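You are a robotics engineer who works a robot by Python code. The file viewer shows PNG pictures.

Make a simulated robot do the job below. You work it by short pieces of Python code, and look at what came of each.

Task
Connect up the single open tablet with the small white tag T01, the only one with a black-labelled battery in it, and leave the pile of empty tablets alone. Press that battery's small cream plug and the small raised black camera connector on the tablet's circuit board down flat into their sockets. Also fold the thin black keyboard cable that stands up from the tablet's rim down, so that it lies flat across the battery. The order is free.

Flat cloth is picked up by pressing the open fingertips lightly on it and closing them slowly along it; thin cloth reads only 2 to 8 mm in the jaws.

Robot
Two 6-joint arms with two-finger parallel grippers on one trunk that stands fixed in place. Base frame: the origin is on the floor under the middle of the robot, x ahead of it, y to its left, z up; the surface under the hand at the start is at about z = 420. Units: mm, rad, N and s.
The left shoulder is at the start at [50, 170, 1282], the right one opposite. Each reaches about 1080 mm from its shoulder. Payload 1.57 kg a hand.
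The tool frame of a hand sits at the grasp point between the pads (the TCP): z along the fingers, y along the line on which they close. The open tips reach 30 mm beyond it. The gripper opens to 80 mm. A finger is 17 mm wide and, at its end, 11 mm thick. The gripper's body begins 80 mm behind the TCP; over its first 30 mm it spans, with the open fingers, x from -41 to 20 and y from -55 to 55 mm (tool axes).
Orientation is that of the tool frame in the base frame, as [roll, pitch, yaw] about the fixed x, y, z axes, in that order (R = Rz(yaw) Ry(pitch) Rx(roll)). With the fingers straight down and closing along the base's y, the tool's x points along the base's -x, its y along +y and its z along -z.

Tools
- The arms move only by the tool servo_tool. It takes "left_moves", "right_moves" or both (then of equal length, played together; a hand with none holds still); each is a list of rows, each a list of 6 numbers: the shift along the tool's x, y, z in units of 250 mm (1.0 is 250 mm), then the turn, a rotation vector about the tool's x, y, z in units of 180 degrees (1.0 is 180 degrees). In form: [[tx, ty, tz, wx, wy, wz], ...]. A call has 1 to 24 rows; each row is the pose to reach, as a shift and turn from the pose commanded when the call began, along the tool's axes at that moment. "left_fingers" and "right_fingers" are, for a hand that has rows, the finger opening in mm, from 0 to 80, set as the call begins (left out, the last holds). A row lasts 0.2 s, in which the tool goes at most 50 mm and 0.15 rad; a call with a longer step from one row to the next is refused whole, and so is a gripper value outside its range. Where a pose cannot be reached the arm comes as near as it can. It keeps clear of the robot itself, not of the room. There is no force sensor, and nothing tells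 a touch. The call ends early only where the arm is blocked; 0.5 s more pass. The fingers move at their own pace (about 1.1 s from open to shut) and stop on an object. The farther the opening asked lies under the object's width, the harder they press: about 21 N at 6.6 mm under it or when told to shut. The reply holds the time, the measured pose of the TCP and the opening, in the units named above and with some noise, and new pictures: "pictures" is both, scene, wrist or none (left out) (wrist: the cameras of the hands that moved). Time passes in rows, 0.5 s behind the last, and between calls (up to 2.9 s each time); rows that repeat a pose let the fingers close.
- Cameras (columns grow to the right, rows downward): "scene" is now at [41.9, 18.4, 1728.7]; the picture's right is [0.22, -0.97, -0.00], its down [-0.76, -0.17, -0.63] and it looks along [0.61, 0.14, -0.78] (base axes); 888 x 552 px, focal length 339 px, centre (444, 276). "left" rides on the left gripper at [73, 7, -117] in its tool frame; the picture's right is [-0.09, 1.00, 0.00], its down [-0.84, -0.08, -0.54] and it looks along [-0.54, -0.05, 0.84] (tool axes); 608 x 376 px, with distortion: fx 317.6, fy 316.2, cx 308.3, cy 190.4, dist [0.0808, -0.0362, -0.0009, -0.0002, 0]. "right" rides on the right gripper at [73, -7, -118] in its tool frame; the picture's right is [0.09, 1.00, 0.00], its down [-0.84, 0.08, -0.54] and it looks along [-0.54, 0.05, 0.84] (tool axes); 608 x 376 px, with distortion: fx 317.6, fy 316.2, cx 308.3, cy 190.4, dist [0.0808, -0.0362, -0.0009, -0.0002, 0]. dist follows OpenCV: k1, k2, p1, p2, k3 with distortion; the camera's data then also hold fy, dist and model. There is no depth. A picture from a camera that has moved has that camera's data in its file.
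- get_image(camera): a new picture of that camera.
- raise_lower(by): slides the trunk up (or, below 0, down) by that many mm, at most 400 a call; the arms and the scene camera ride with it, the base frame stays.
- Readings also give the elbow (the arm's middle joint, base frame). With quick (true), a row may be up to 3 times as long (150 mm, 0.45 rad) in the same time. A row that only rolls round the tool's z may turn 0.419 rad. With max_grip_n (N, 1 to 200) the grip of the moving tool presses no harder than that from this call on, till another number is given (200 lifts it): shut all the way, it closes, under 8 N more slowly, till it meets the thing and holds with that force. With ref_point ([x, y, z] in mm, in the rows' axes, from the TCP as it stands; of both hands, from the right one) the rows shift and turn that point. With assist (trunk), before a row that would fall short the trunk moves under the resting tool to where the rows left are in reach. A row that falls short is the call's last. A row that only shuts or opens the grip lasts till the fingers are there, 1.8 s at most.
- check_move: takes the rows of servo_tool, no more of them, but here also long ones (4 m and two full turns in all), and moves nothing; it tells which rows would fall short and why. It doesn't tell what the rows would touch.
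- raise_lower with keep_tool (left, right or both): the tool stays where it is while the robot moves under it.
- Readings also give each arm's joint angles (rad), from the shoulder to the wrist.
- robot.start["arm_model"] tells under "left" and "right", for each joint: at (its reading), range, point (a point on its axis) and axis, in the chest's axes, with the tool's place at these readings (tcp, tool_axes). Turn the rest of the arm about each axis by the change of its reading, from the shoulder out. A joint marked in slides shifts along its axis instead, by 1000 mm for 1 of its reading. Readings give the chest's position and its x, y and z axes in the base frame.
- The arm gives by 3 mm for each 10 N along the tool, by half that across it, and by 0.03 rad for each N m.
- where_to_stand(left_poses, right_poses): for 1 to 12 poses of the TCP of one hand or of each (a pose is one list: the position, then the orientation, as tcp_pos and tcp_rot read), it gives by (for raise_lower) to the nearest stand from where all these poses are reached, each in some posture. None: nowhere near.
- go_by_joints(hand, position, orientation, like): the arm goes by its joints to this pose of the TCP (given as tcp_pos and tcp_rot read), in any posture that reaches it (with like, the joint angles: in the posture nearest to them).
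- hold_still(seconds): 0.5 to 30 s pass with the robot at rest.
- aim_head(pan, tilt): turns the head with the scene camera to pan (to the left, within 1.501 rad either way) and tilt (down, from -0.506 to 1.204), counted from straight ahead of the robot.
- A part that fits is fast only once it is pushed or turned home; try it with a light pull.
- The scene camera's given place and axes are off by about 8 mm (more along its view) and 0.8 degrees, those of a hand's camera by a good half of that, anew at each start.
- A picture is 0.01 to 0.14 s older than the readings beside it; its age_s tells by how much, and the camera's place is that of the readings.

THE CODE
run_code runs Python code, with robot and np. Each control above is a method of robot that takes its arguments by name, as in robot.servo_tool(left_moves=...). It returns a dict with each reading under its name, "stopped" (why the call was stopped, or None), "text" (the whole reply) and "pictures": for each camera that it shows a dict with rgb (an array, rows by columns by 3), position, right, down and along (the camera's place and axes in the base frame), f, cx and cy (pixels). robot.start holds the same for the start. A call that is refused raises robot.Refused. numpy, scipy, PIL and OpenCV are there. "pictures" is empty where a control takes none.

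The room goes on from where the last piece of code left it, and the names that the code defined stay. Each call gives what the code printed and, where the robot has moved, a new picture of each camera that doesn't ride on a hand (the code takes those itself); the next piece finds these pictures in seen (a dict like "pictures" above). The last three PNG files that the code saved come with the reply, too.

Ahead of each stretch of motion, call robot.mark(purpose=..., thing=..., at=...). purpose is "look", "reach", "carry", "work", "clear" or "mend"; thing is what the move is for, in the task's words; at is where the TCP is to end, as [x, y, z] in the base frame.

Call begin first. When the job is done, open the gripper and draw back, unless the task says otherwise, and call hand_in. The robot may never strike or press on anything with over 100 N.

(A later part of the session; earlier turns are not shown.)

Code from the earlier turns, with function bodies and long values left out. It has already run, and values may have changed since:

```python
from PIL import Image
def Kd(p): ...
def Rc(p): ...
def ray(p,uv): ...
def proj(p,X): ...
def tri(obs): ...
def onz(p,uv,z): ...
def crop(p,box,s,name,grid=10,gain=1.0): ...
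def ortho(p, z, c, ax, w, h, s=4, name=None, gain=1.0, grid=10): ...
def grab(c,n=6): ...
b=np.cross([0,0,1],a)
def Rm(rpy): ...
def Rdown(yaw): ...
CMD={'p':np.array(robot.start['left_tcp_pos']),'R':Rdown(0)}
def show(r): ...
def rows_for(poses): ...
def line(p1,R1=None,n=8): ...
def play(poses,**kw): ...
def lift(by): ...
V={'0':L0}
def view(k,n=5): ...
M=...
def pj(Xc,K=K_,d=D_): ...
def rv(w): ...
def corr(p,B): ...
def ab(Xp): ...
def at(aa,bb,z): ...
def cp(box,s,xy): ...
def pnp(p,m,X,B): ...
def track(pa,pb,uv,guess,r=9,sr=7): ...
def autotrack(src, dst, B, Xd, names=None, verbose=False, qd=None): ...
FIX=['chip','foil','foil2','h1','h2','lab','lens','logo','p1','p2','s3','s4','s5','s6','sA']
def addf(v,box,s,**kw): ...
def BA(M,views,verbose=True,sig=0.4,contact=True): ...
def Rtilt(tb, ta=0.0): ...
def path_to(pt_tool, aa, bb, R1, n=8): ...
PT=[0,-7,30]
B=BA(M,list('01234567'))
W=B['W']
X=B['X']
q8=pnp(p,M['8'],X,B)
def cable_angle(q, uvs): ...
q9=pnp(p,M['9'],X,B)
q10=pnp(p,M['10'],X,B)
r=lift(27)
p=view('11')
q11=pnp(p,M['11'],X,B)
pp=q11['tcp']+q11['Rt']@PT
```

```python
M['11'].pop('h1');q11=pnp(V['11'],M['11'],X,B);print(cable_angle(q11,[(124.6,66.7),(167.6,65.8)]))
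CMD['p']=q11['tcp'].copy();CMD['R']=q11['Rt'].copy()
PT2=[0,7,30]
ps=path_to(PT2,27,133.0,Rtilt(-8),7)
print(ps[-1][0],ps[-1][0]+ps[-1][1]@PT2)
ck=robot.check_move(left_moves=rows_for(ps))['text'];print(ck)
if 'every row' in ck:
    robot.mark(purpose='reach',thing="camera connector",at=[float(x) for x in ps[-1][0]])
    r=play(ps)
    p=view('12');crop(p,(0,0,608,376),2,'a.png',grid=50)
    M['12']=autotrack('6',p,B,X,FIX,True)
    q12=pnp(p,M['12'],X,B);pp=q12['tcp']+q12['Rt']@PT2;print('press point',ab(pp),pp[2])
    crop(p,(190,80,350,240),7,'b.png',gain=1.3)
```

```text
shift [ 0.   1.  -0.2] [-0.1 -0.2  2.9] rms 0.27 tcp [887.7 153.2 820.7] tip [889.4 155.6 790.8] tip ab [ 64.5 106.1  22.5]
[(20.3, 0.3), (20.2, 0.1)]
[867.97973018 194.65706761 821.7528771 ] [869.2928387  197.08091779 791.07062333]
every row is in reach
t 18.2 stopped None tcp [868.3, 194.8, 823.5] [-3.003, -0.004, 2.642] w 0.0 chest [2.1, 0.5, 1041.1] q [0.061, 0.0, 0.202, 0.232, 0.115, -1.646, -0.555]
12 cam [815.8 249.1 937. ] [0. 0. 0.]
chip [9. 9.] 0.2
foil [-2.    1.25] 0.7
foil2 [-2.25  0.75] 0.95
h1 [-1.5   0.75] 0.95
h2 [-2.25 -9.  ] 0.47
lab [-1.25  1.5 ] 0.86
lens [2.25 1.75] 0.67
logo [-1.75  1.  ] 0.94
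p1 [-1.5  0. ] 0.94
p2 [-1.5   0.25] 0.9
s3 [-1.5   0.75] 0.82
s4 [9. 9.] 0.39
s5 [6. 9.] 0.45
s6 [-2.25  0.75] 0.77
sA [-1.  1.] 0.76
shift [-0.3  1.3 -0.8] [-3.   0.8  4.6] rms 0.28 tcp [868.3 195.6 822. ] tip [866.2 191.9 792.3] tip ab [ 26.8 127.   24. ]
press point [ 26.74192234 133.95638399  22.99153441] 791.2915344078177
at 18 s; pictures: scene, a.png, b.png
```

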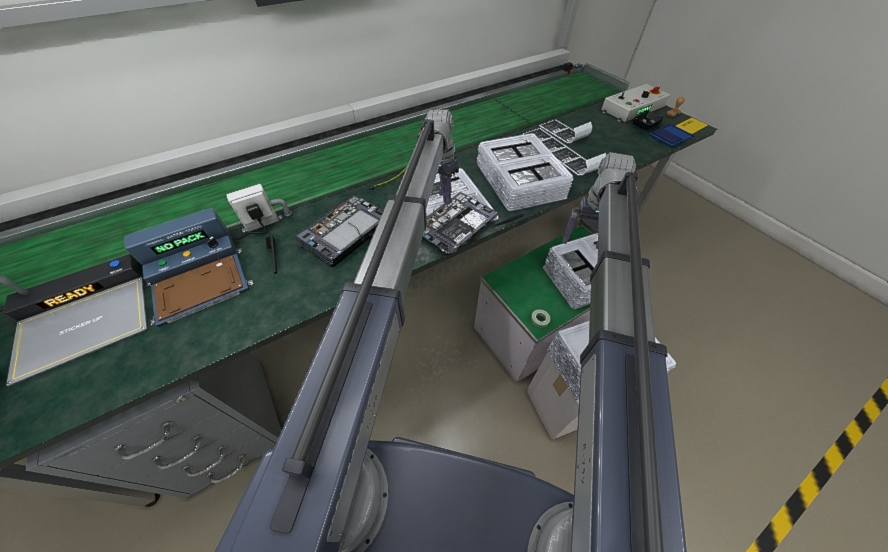

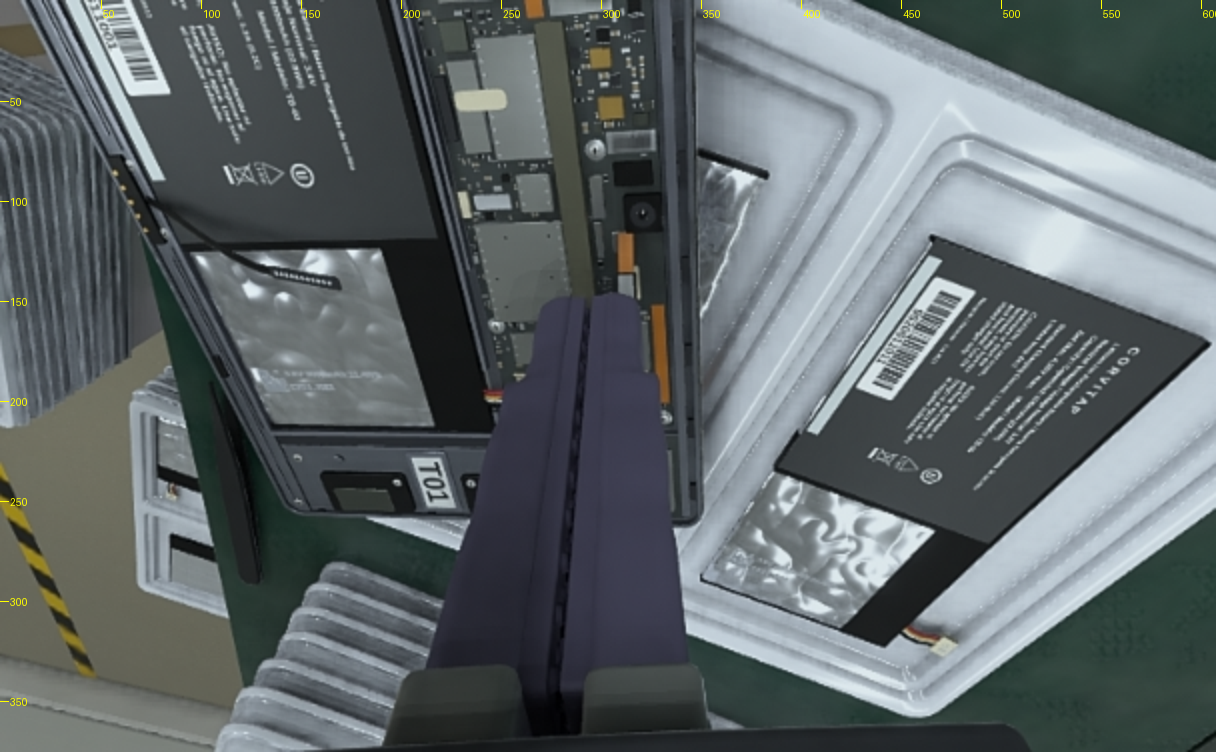

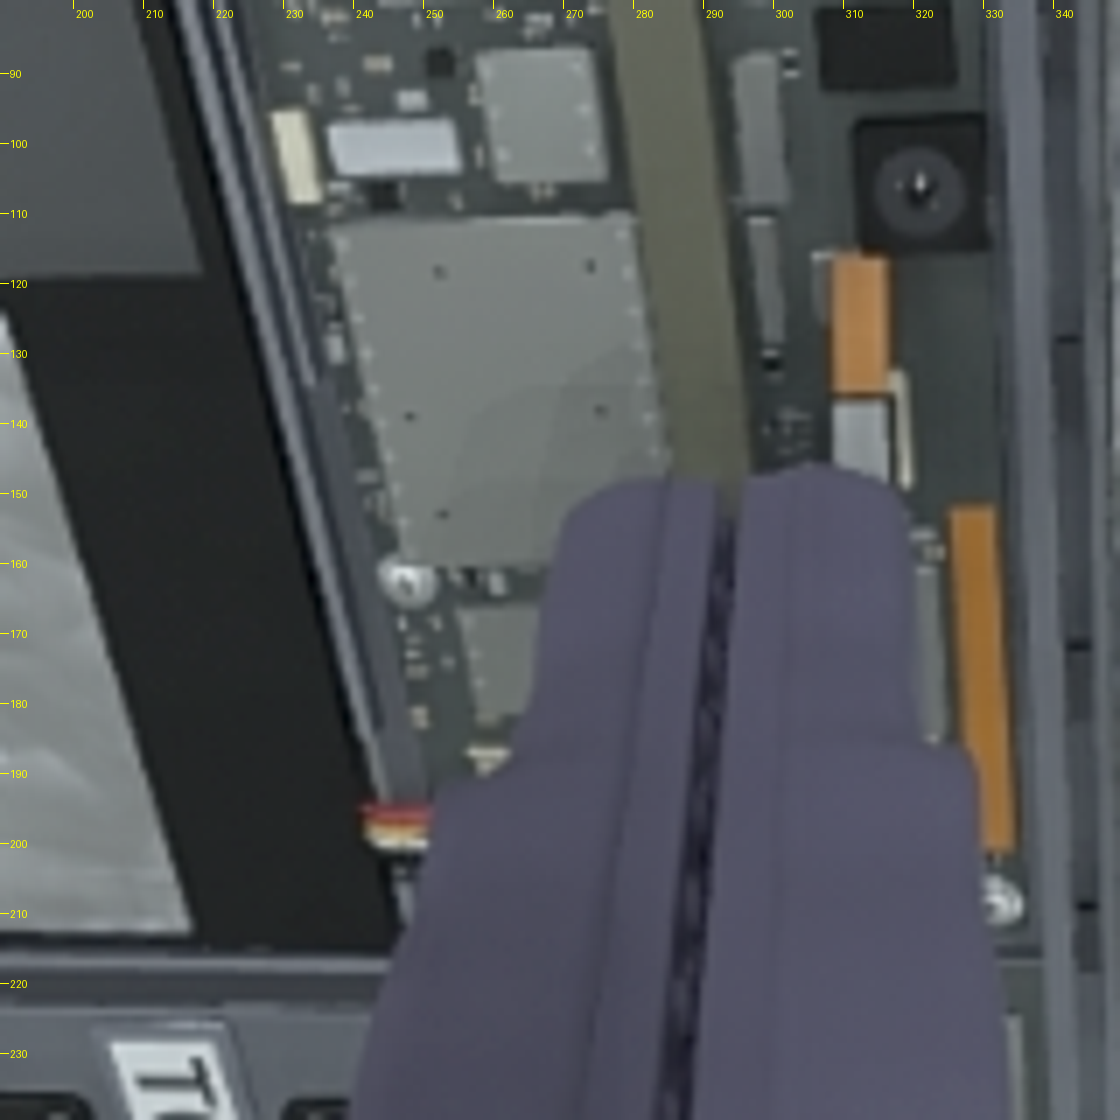

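```python
addf('12',(190,80),7,h2=(601,410),s6=(407,583),s5=(999,902),lens=(919,190))
q12=pnp(V['12'],M['12'],X,B);pp=q12['tcp']+q12['Rt']@PT2;print('press point',ab(pp),pp[2])
robot.mark(purpose='work',thing="camera connector",at=[868.,195.,798.])
r=lift(-24)
NM=['foil2','h1','lab','logo','lens','sA','s6','s1','s2','s7','p1','p2']
p=view('13');M['13']=autotrack(q12,p,B,X,NM)
q13=pnp(p,M['13'],X,B);pp=q13['tcp']+q13['Rt']@PT2;print('press point',ab(pp),pp[2],r['chest axes'][0],list(M['13']))
crop(p,(250,90,370,200),9,'a.png',gain=1.3)
if not r['stopped'] and abs(ab(pp)[1]-133.5)<2.5 and r['chest axes'][0][2]<0.0015:
    r=lift(-3.5)
    p=view('14');M['14']=autotrack(q13,p,B,X,NM)
    q14=pnp(p,M['14'],X,B);pp=q14['tcp']+q14['Rt']@PT2;print('press point',ab(pp),pp[2],r['chest axes'][0],list(M['14']))
    crop(p,(250,90,370,200),9,'b.png',gain=1.3)
crop(p,(0,0,608,376),2,'c.png',grid=50)
```

```text
shift [ 0.   0.6 -0.9] [-1.3  1.2  2.8] rms 0.52 tcp [868.5 195.1 821.8] tip [866.4 191.5 792.1] tip ab [ 27.1 126.7  23.8]
press point [ 27.1268136  133.59971407  22.79841748] 791.0984174826076
t 19.1 stopped None tcp [869.5, 194.3, 799.0] [-3.004, -0.003, 2.641] w 0.0 chest [0.4, -0.5, 1017.0] q [0.059, 0.0, 0.202, 0.232, 0.115, -1.644, -0.555]
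13 cam [816.2 248.7 913.7] [0. 0. 0.]
shift [-0.3  0.7 -0.4] [-1.9  1.2  2.6] rms 0.13 tcp [869.  194.6 798.4] tip [867.  191.  768.7] tip ab [ 27.8 126.6   0.4]
press point [ 27.84478672 133.50758562  -0.54209788] 767.7579021212626 [1.0, 0.0, -0.0003] ['foil2', 'h1', 'lab', 'logo', 'lens', 'sA', 's6', 's1', 's2', 's7', 'p1', 'p2']
t 19.9 stopped None tcp [869.2, 193.1, 797.2] [-3.009, 0.002, 2.644] w 0.0 chest [-1.5, -1.7, 1013.3] q [0.059, 0.0, 0.202, 0.232, 0.113, -1.641, -0.555]
14 cam [814.2 247.2 912. ] [0. 0. 0.]
shift [0.2 1.8 0.7] [-0.   0.5  1.3] rms 0.08 tcp [868.8 194.7 797.9] tip [867.  191.2 768.1] tip ab [ 27.8 126.7  -0.2]
press point [ 27.79657078 133.63592709  -1.10115763] 767.1988423656869 [1.0, 0.0, 0.002] ['foil2', 'h1', 'lab', 'logo', 'lens', 'sA', 's6', 's1', 's2', 's7', 'p1', 'p2']
at 20 s; pictures: scene, a.png, b.png, c.png
```

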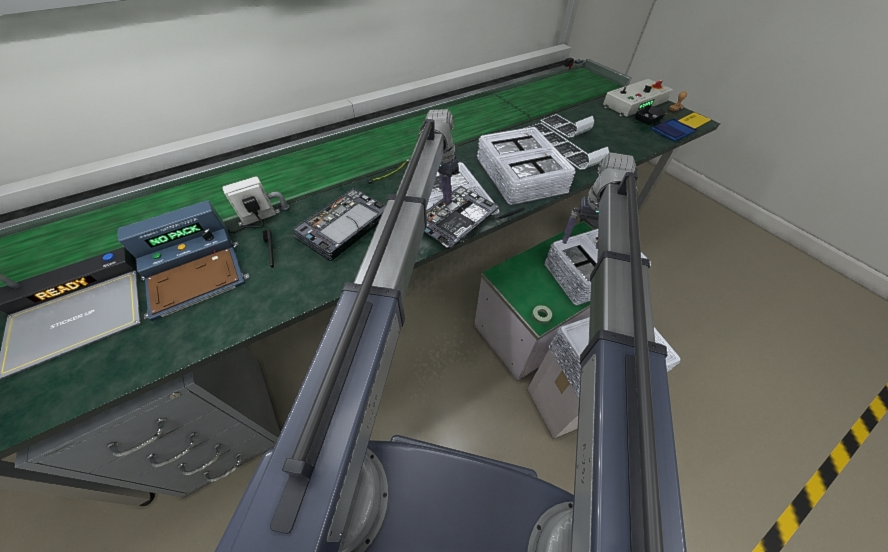

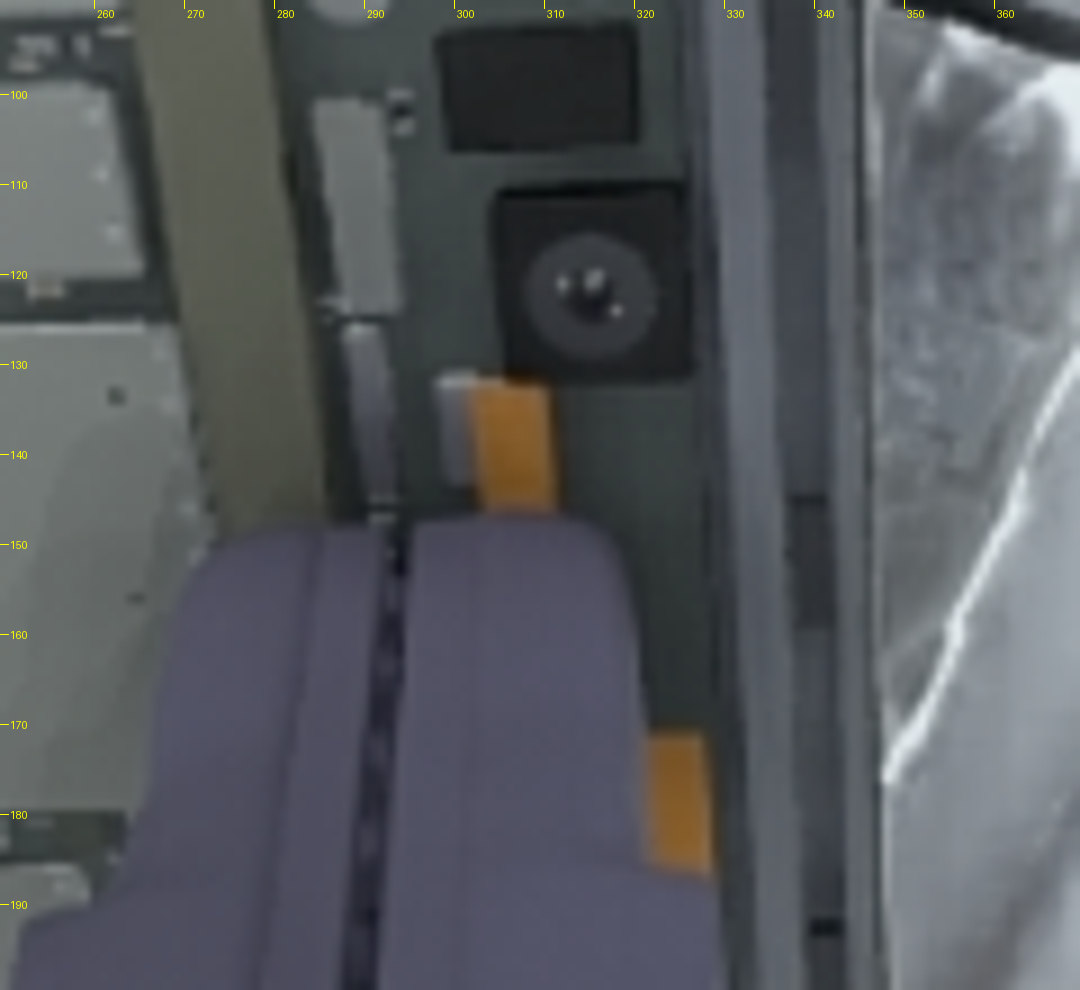

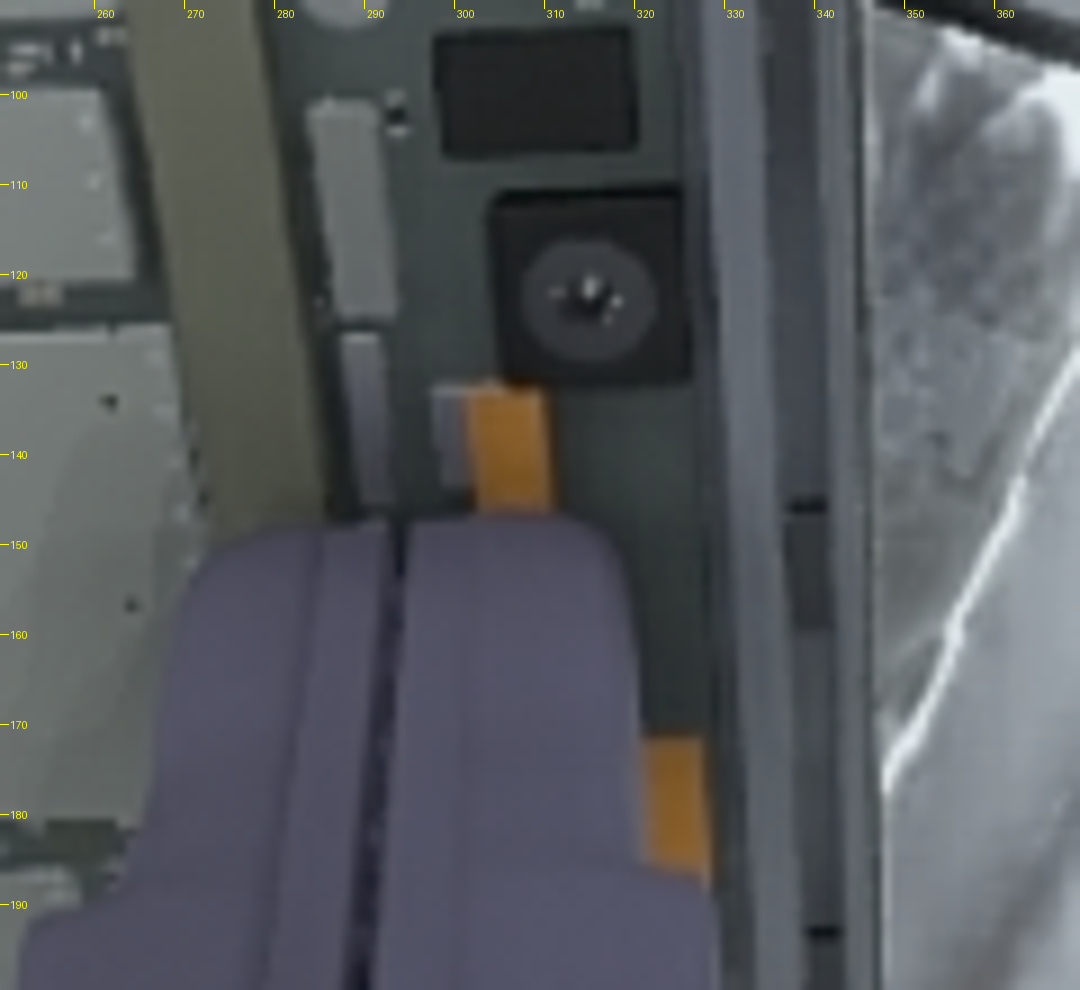

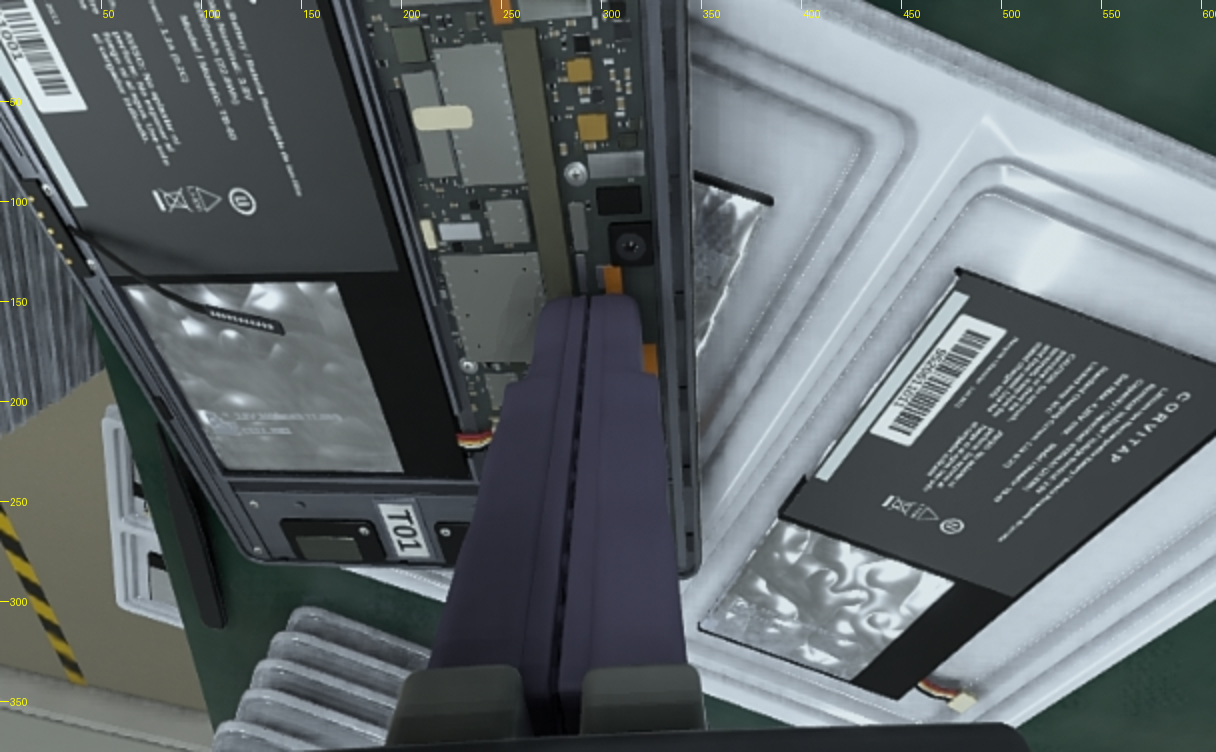

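```python
robot.mark(purpose='clear',thing="camera connector",at=[869.,195.,832.])
r=lift(38)
p=view('15');crop(p,(0,0,608,376),2,'a.png',grid=50)
M['15']=autotrack(q12,p,B,X,NM+['h2'])
q15=pnp(p,M['15'],X,B);print(list(M['15']))
crop(p,(225,80,365,210),8,'b.png',gain=1.3)
crop(V['14'],(200,190,280,250),10,'c.png',gain=1.3)
```

```text
t 21.0 stopped None tcp [867.8, 194.4, 832.4] [-3.003, -0.004, 2.642] w 0.0 chest [0.8, -0.0, 1051.7] q [0.061, 0.0, 0.202, 0.232, 0.115, -1.646, -0.555]
15 cam [814.8 248.3 947.1] [0. 0. 0.]
shift [ 0.9  1.6 -0.2] [-2.5  0.9  3. ] rms 0.11 tcp [868.6 195.3 832. ] tip [866.5 191.7 802.3] tip ab [ 27.1 126.9  34. ]
['foil2', 'h1', 'lab', 'logo', 'lens', 'sA', 's6', 's1', 's2', 's7', 'p1', 'p2', 'h2']
at 21 s; pictures: scene, a.png, b.png, c.png
```

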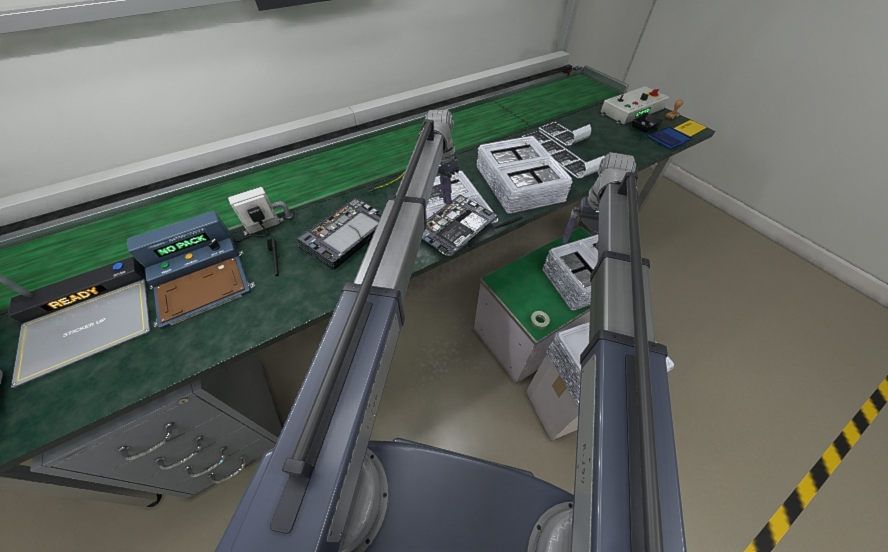

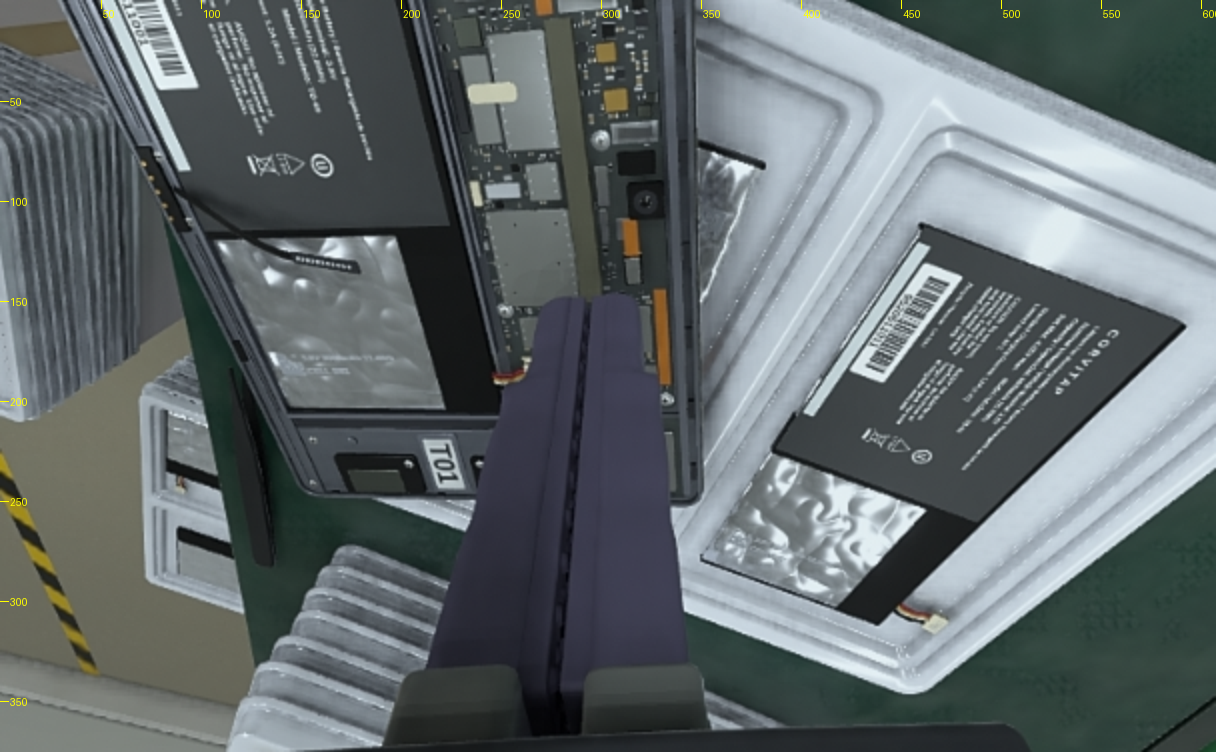

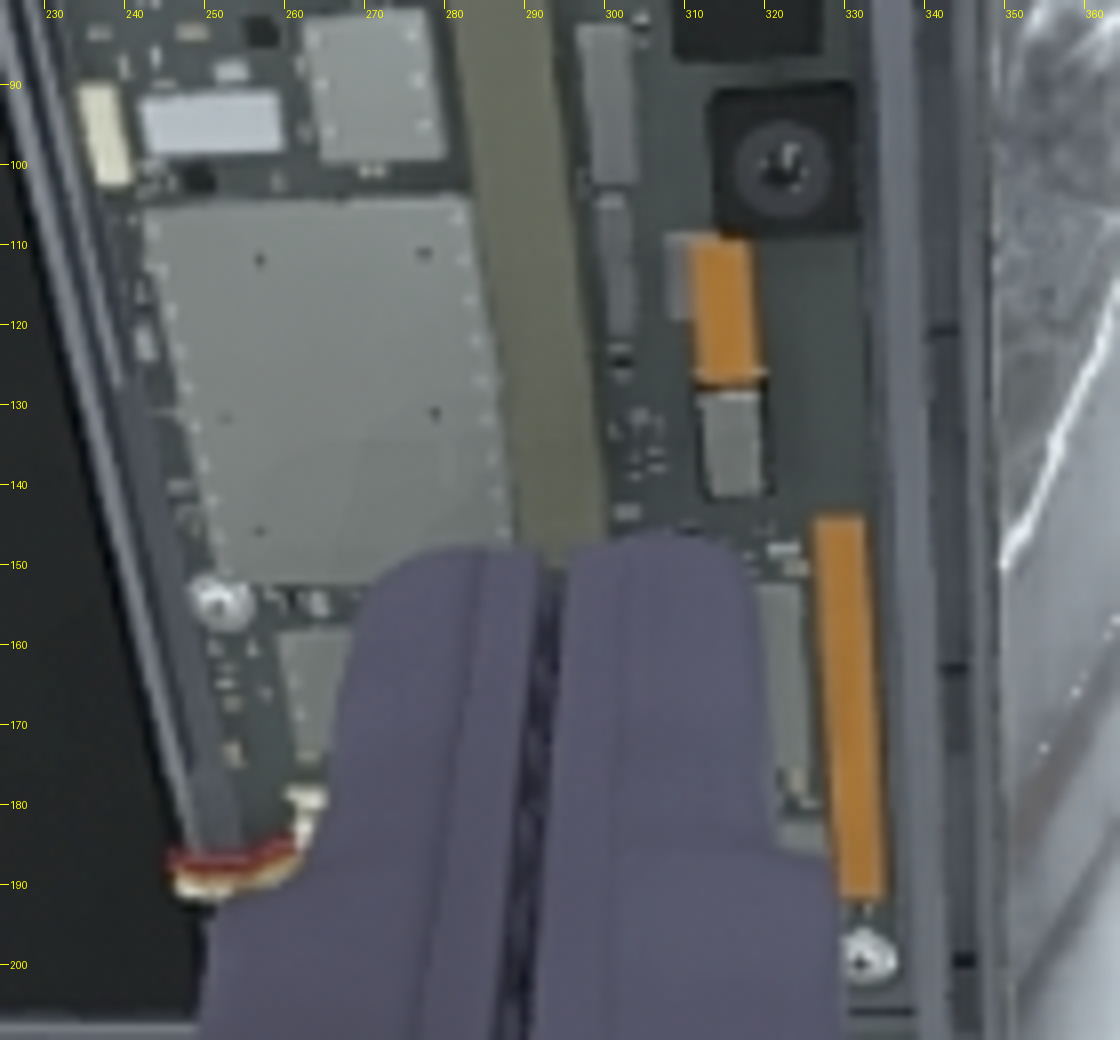

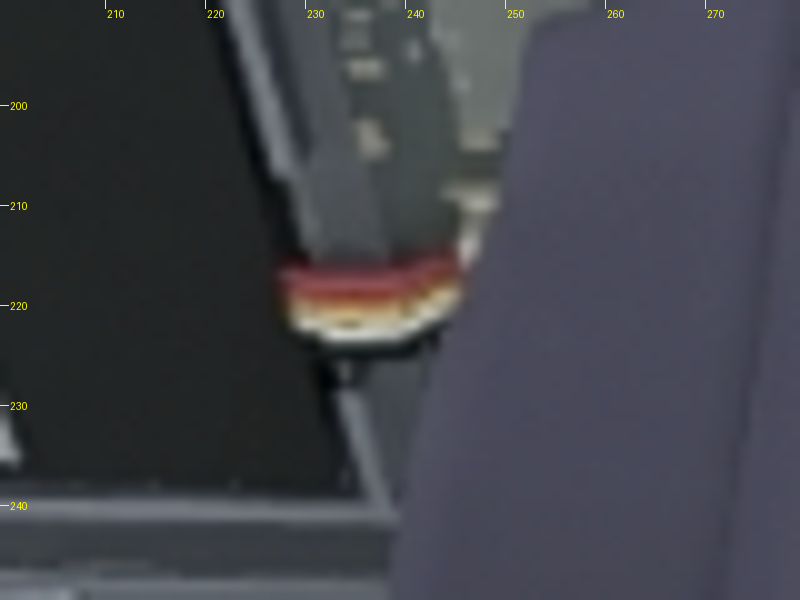

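```python
tc=[onz(W['1'],uv,759) for uv in [(324,135),(498,197),(611,44)]];tc.append(tc[0]+tc[2]-tc[1]);print([ab(c).round(0) for c in tc])
e=tc[3]-tc[0];e/=np.linalg.norm(e);nrm=np.cross([0,0,1],e);nrm*=np.sign(nrm@(tc[1]-tc[0]))
for bb_ in (30,40,48,56): print(bb_,'inside tray by',round((at(14,bb_,759)-tc[0])@nrm,1))
CMD['p']=q15['tcp'].copy();CMD['R']=q15['Rt'].copy()
ps=path_to([0,0,30],15,48,Rtilt(0),8)
print([np.r_[ab(p_+30*R_[:,2])[:2],(p_+30*R_[:,2])[2]].round(1) for p_,R_ in ps])
ck=robot.check_move(left_moves=rows_for(ps))['text'];print(ck)
if 'every row' in ck:
    robot.mark(purpose='mend',thing="keyboard cable",at=[float(x) for x in ps[-1][0]])
    r=play(ps)
    p=view('16');crop(p,(0,0,608,376),2,'a.png',grid=50)
    M['16']=autotrack('4',p,B,X,FIX)
    q16=pnp(p,M['16'],X,B);print(list(M['16']))
    crop(p,(350,90,490,230),8,'b.png',gain=1.3)
```

```text
[array([111., -17.,  -9.]), array([238., 241.,  -9.]), array([ 32., 318.,  -9.]), array([-95.,  60.,  -9.])]
30 inside tray by 9.8
40 inside tray by 19.2
48 inside tray by 26.6
56 inside tray by 34.1
[array([ 26.6, 123.5, 802.1]), array([ 25.2, 114.6, 801.6]), array([ 23.3, 101.9, 801. ]), array([ 21.1,  87.5, 800.5]), array([ 18.8,  73. , 800.1]), array([ 16.9,  60.3, 799.9]), array([ 15.5,  51.4, 799.9]), array([ 15. ,  48. , 799.9])]
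every row is in reach
t 23.3 stopped None tcp [817.6, 126.0, 829.8] [3.139, 0.002, 2.641] w 0.0 chest [0.6, -0.1, 1051.9] q [-0.058, 0.0, 0.169, 0.199, -0.003, -1.567, -0.443]
16 cam [756.  166.8 947.8] [0. 0. 0.]
shift [ 0.7  2.5 -0.3] [-2.3 -0.6  2.2] rms 0.23 tcp [818.2 128.3 830.2] tip [818.3 128.3 800.2] tip ab [15.  48.2 31.9]
['chip', 'foil', 'h1', 'h2', 'lab', 'lens', 'logo', 'p1', 'p2', 's3', 's4', 's5', 's6', 'sA']
at 23 s; pictures: scene, a.png, b.png
```

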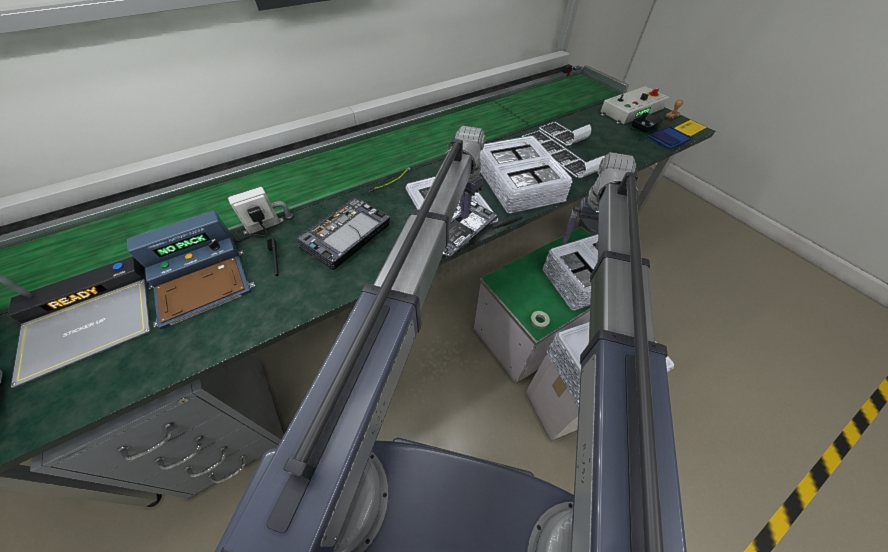

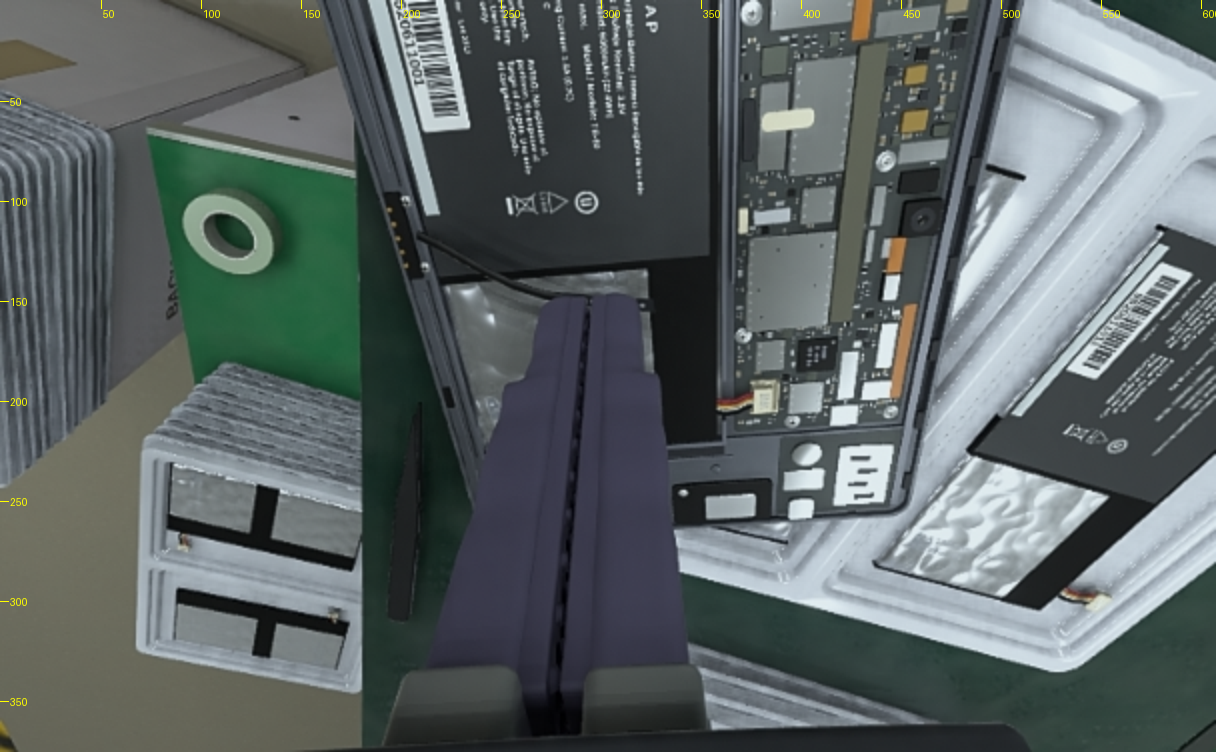

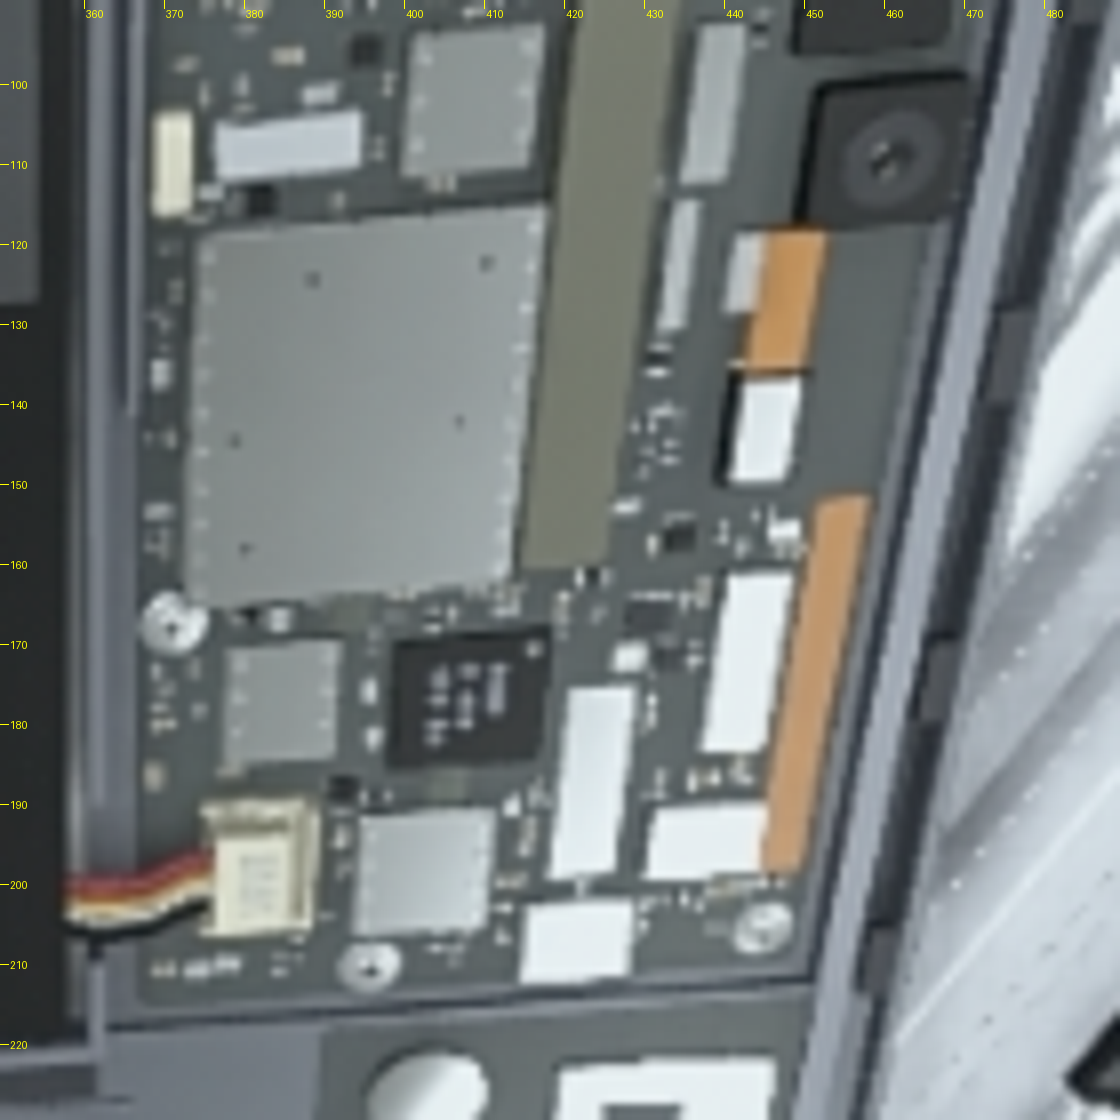

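```python
for k,u,v in [('cNL',(700,393),(742,381)),('cNR',(758,392),(801,378)),('cFR',(761,494),(790,479)),('cFL',(709,495),(728,484))]:
    Y,e=tri([(q15,cp((225,80),8,u)),(q16,cp((350,90),8,v))]);print(k,ab(Y)[:2].round(1),Y[2].round(1),np.round(e,2))
for k,u,v in [('pNL',(383,337),(216,840)),('pNR',(516,325),(290,838)),('qNL',(358,280),(203,802)),('qNR',(557,252),(320,797))]:
    Y,e=tri([(q11,cp((240,110),12,u)),(q16,cp((350,90),8,v))]);print(k,ab(Y)[:2].round(1),Y[2].round(1),np.round(e,2))
robot.mark(purpose='mend',thing="keyboard cable",at=[818.,128.,799.])
r=lift(-30.5)
NM2=['chip','h1','h2','lab','lens','logo','p1','p2','s4','s5','s6','sA']
p=view('17');M['17']=autotrack(q16,p,B,X,NM2);q17=pnp(p,M['17'],X,B);print(r['chest axes'][0])
crop(p,(170,90,400,230),6,'a.png',gain=1.5)
if not r['stopped'] and r['chest axes'][0][2]<0.001:
    r=lift(-3)
    p=view('18');M['18']=autotrack(q17,p,B,X,NM2);q18=pnp(p,M['18'],X,B);print(r['chest axes'][0])
    crop(p,(170,90,400,230),6,'b.png',gain=1.5)
crop(p,(0,0,608,376),2,'c.png',grid=50)
```

```text
cNL [ 22.9 131.2] 769.1 [0.13 0.13]
cNR [ 23.1 135.4] 768.9 [0.07 0.07]
cFR [ 30.4 135.2] 770.3 [0.05 0.05]
cFL [ 30.8 131.2] 769.4 [0.03 0.03]
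pNL [58.9 95. ] 770.1 [0.02 0.02]
pNR [ 59.1 100.9] 770.1 [0.12 0.12]
qNL [56.9 94.2] 767.5 [0.14 0.14]
qNR [ 56.2 103.3] 769.0 [0.03 0.03]
t 24.3 stopped None tcp [817.3, 128.2, 800.6] [3.139, 0.002, 2.641] w 0.0 chest [0.7, 0.2, 1021.8] q [-0.056, 0.0, 0.169, 0.199, -0.002, -1.567, -0.443]
17 cam [755.6 166.8 918. ] [0. 0. 0.]
shift [ 1.5  1.1 -0.8] [2.3 2.6 3.1] rms 0.1 tcp [818.4 128.5 799.8] tip [818.4 128.6 769.8] tip ab [14.8 48.6  1.5]
[1.0, 0.0, -0.0009]
t 24.9 stopped None tcp [816.8, 127.0, 800.4] [3.134, 0.007, 2.642] w 0.0 chest [-1.5, -0.3, 1018.1] q [-0.056, 0.0, 0.169, 0.199, -0.003, -1.564, -0.443]
18 cam [754.4 167.5 916.2] [0. 0. 0.]
shift [ 1.6  1.5 -0.5] [0.5 5.9 3.2] rms 0.12 tcp [817.6 128.6 799.2] tip [817.8 128.7 769.2] tip ab [14.3 48.4  0.9]
[1.0, 0.0, 0.0011]
at 25 s; pictures: scene, a.png, b.png, c.png
```

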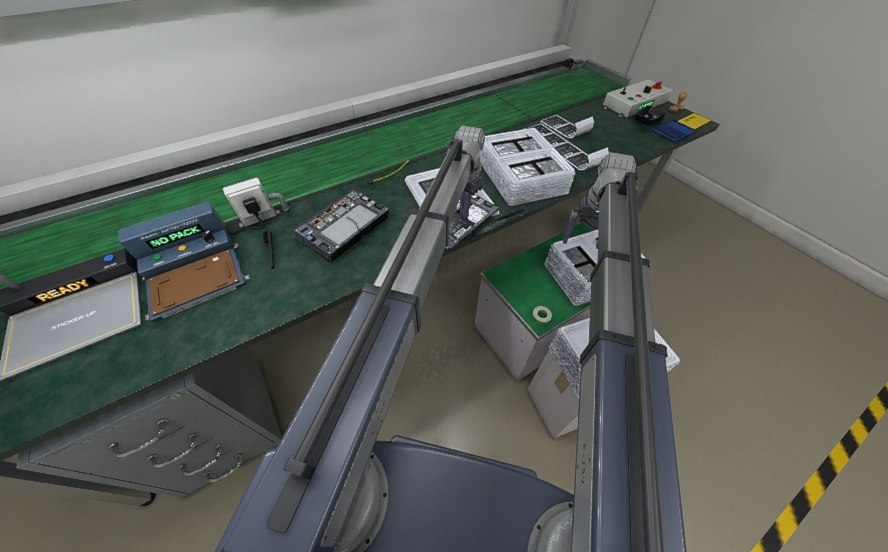

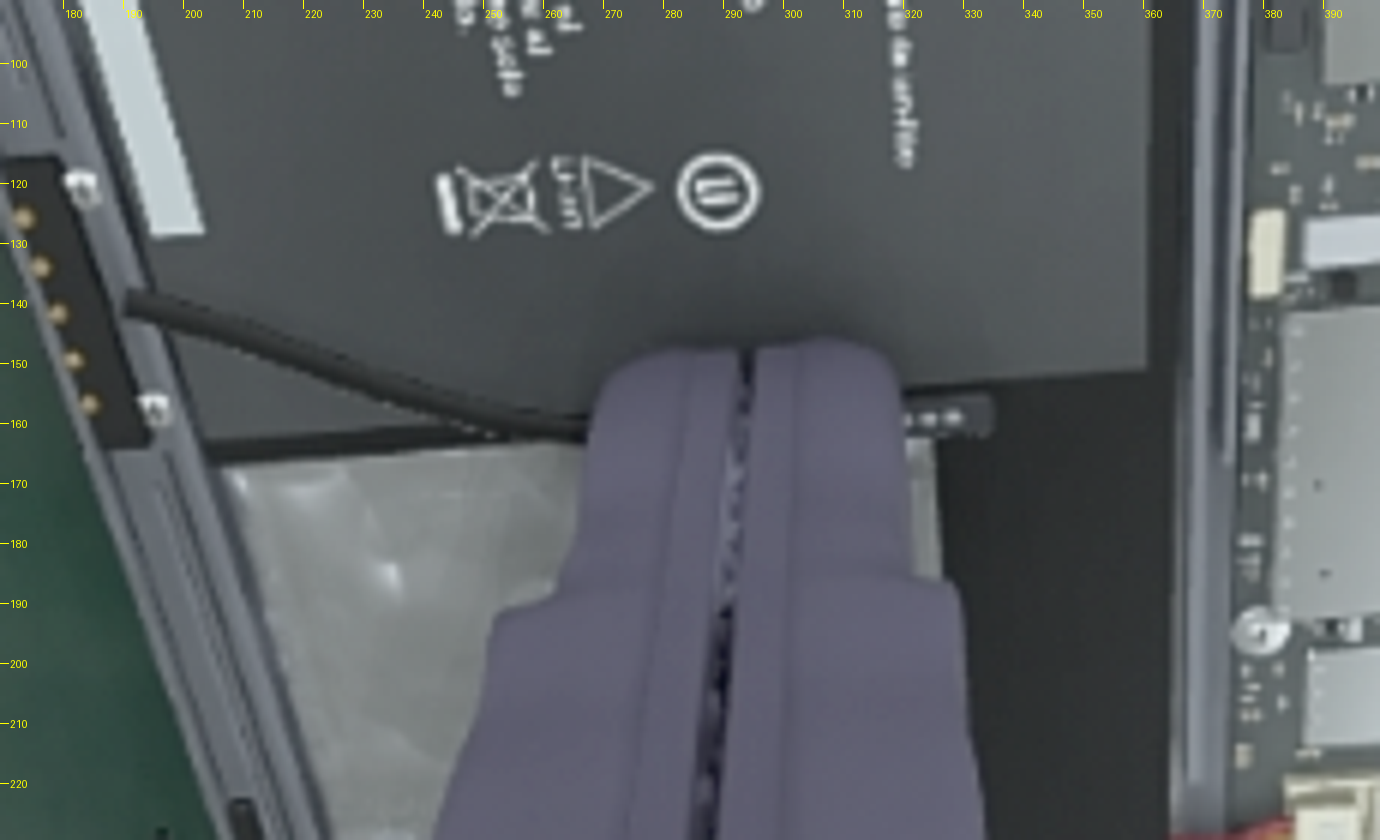

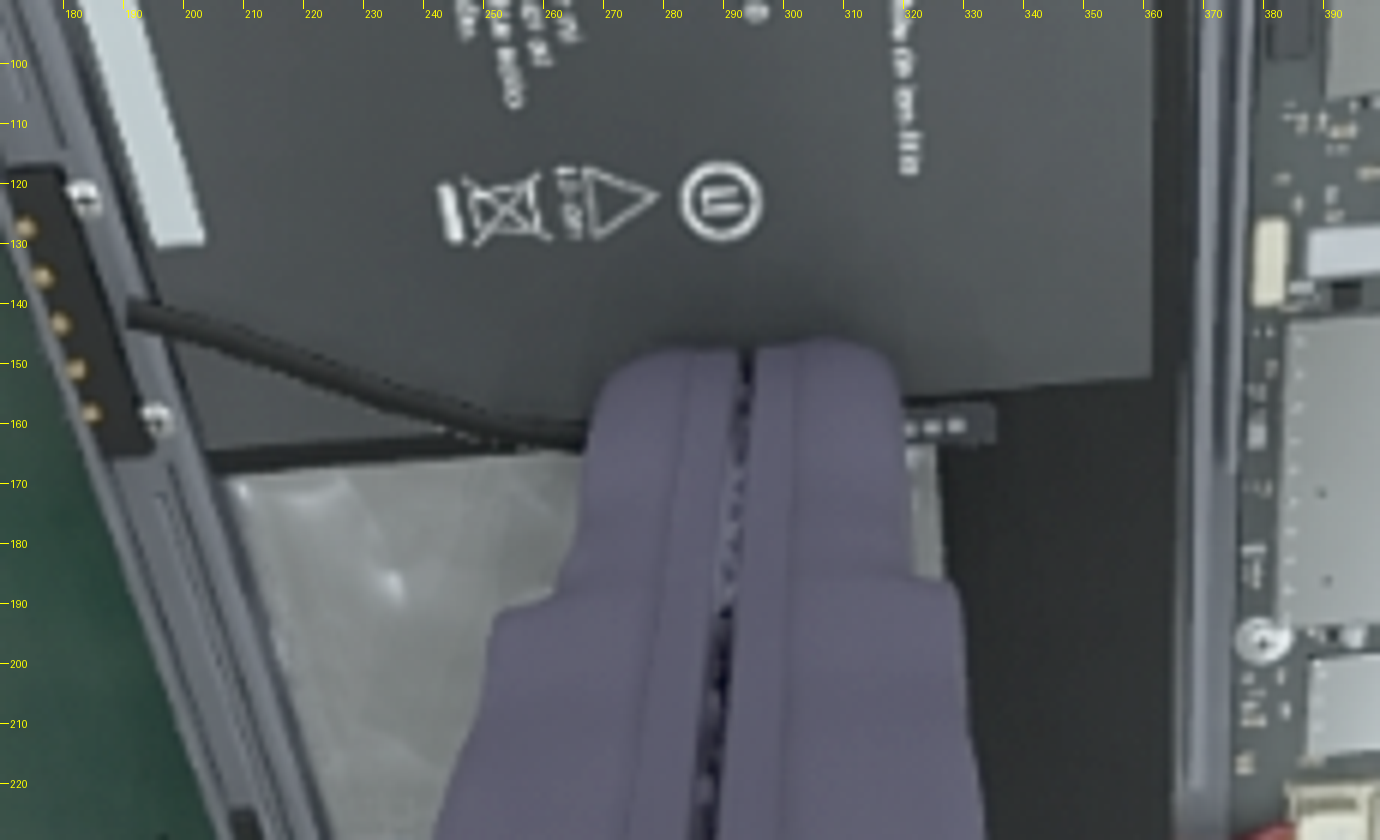

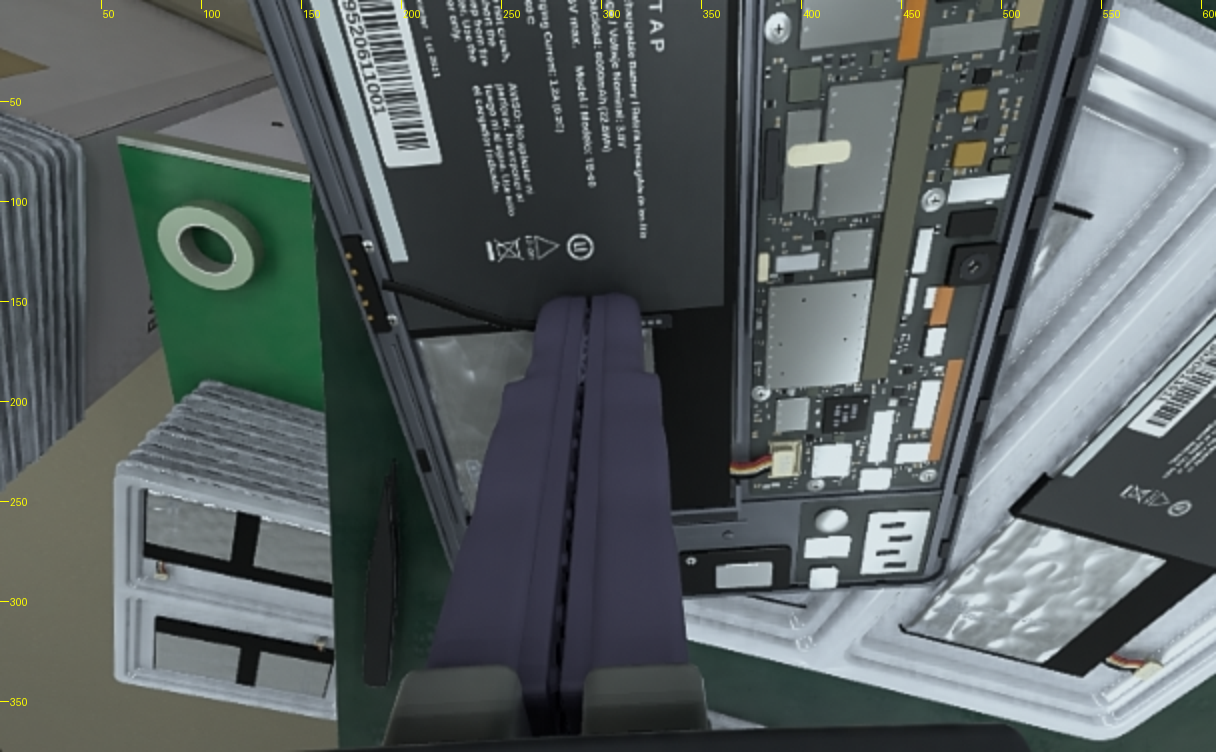

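```python
V['18']=view('18',10);q18=pnp(V['18'],M['18'],X,B)
ims=[ortho(q,770,at(63,96,0),b,28,22,22,gain=1.0,grid=2) for q in (W['5'],q18,q16,q11)]
o=Image.new('RGB',(1232,968))
for i,im in enumerate(ims): o.paste(im,((i%2)*616,(i//2)*484))
o.save('a.png')
ims=[ortho(q,769,at(22,133,0),b,24,30,18,gain=1.3,grid=2) for q in (W['5'],q18,q16,q15)]
o=Image.new('RGB',(864,1080))
for i,im in enumerate(ims): o.paste(im,((i%2)*432,(i//2)*540))
o.save('b.png')
crop(V['18'],(360,205,420,255),18,'c.png',gain=1.0)
```

```text
18 cam [754.4 167.5 916.2] [0. 0. 0.]
shift [ 1.6  1.5 -0.5] [0.5 5.9 3.2] rms 0.12 tcp [817.6 128.6 799.2] tip [817.8 128.7 769.2] tip ab [14.3 48.4  0.9]
at 25 s; pictures: a.png, b.png, c.png
```

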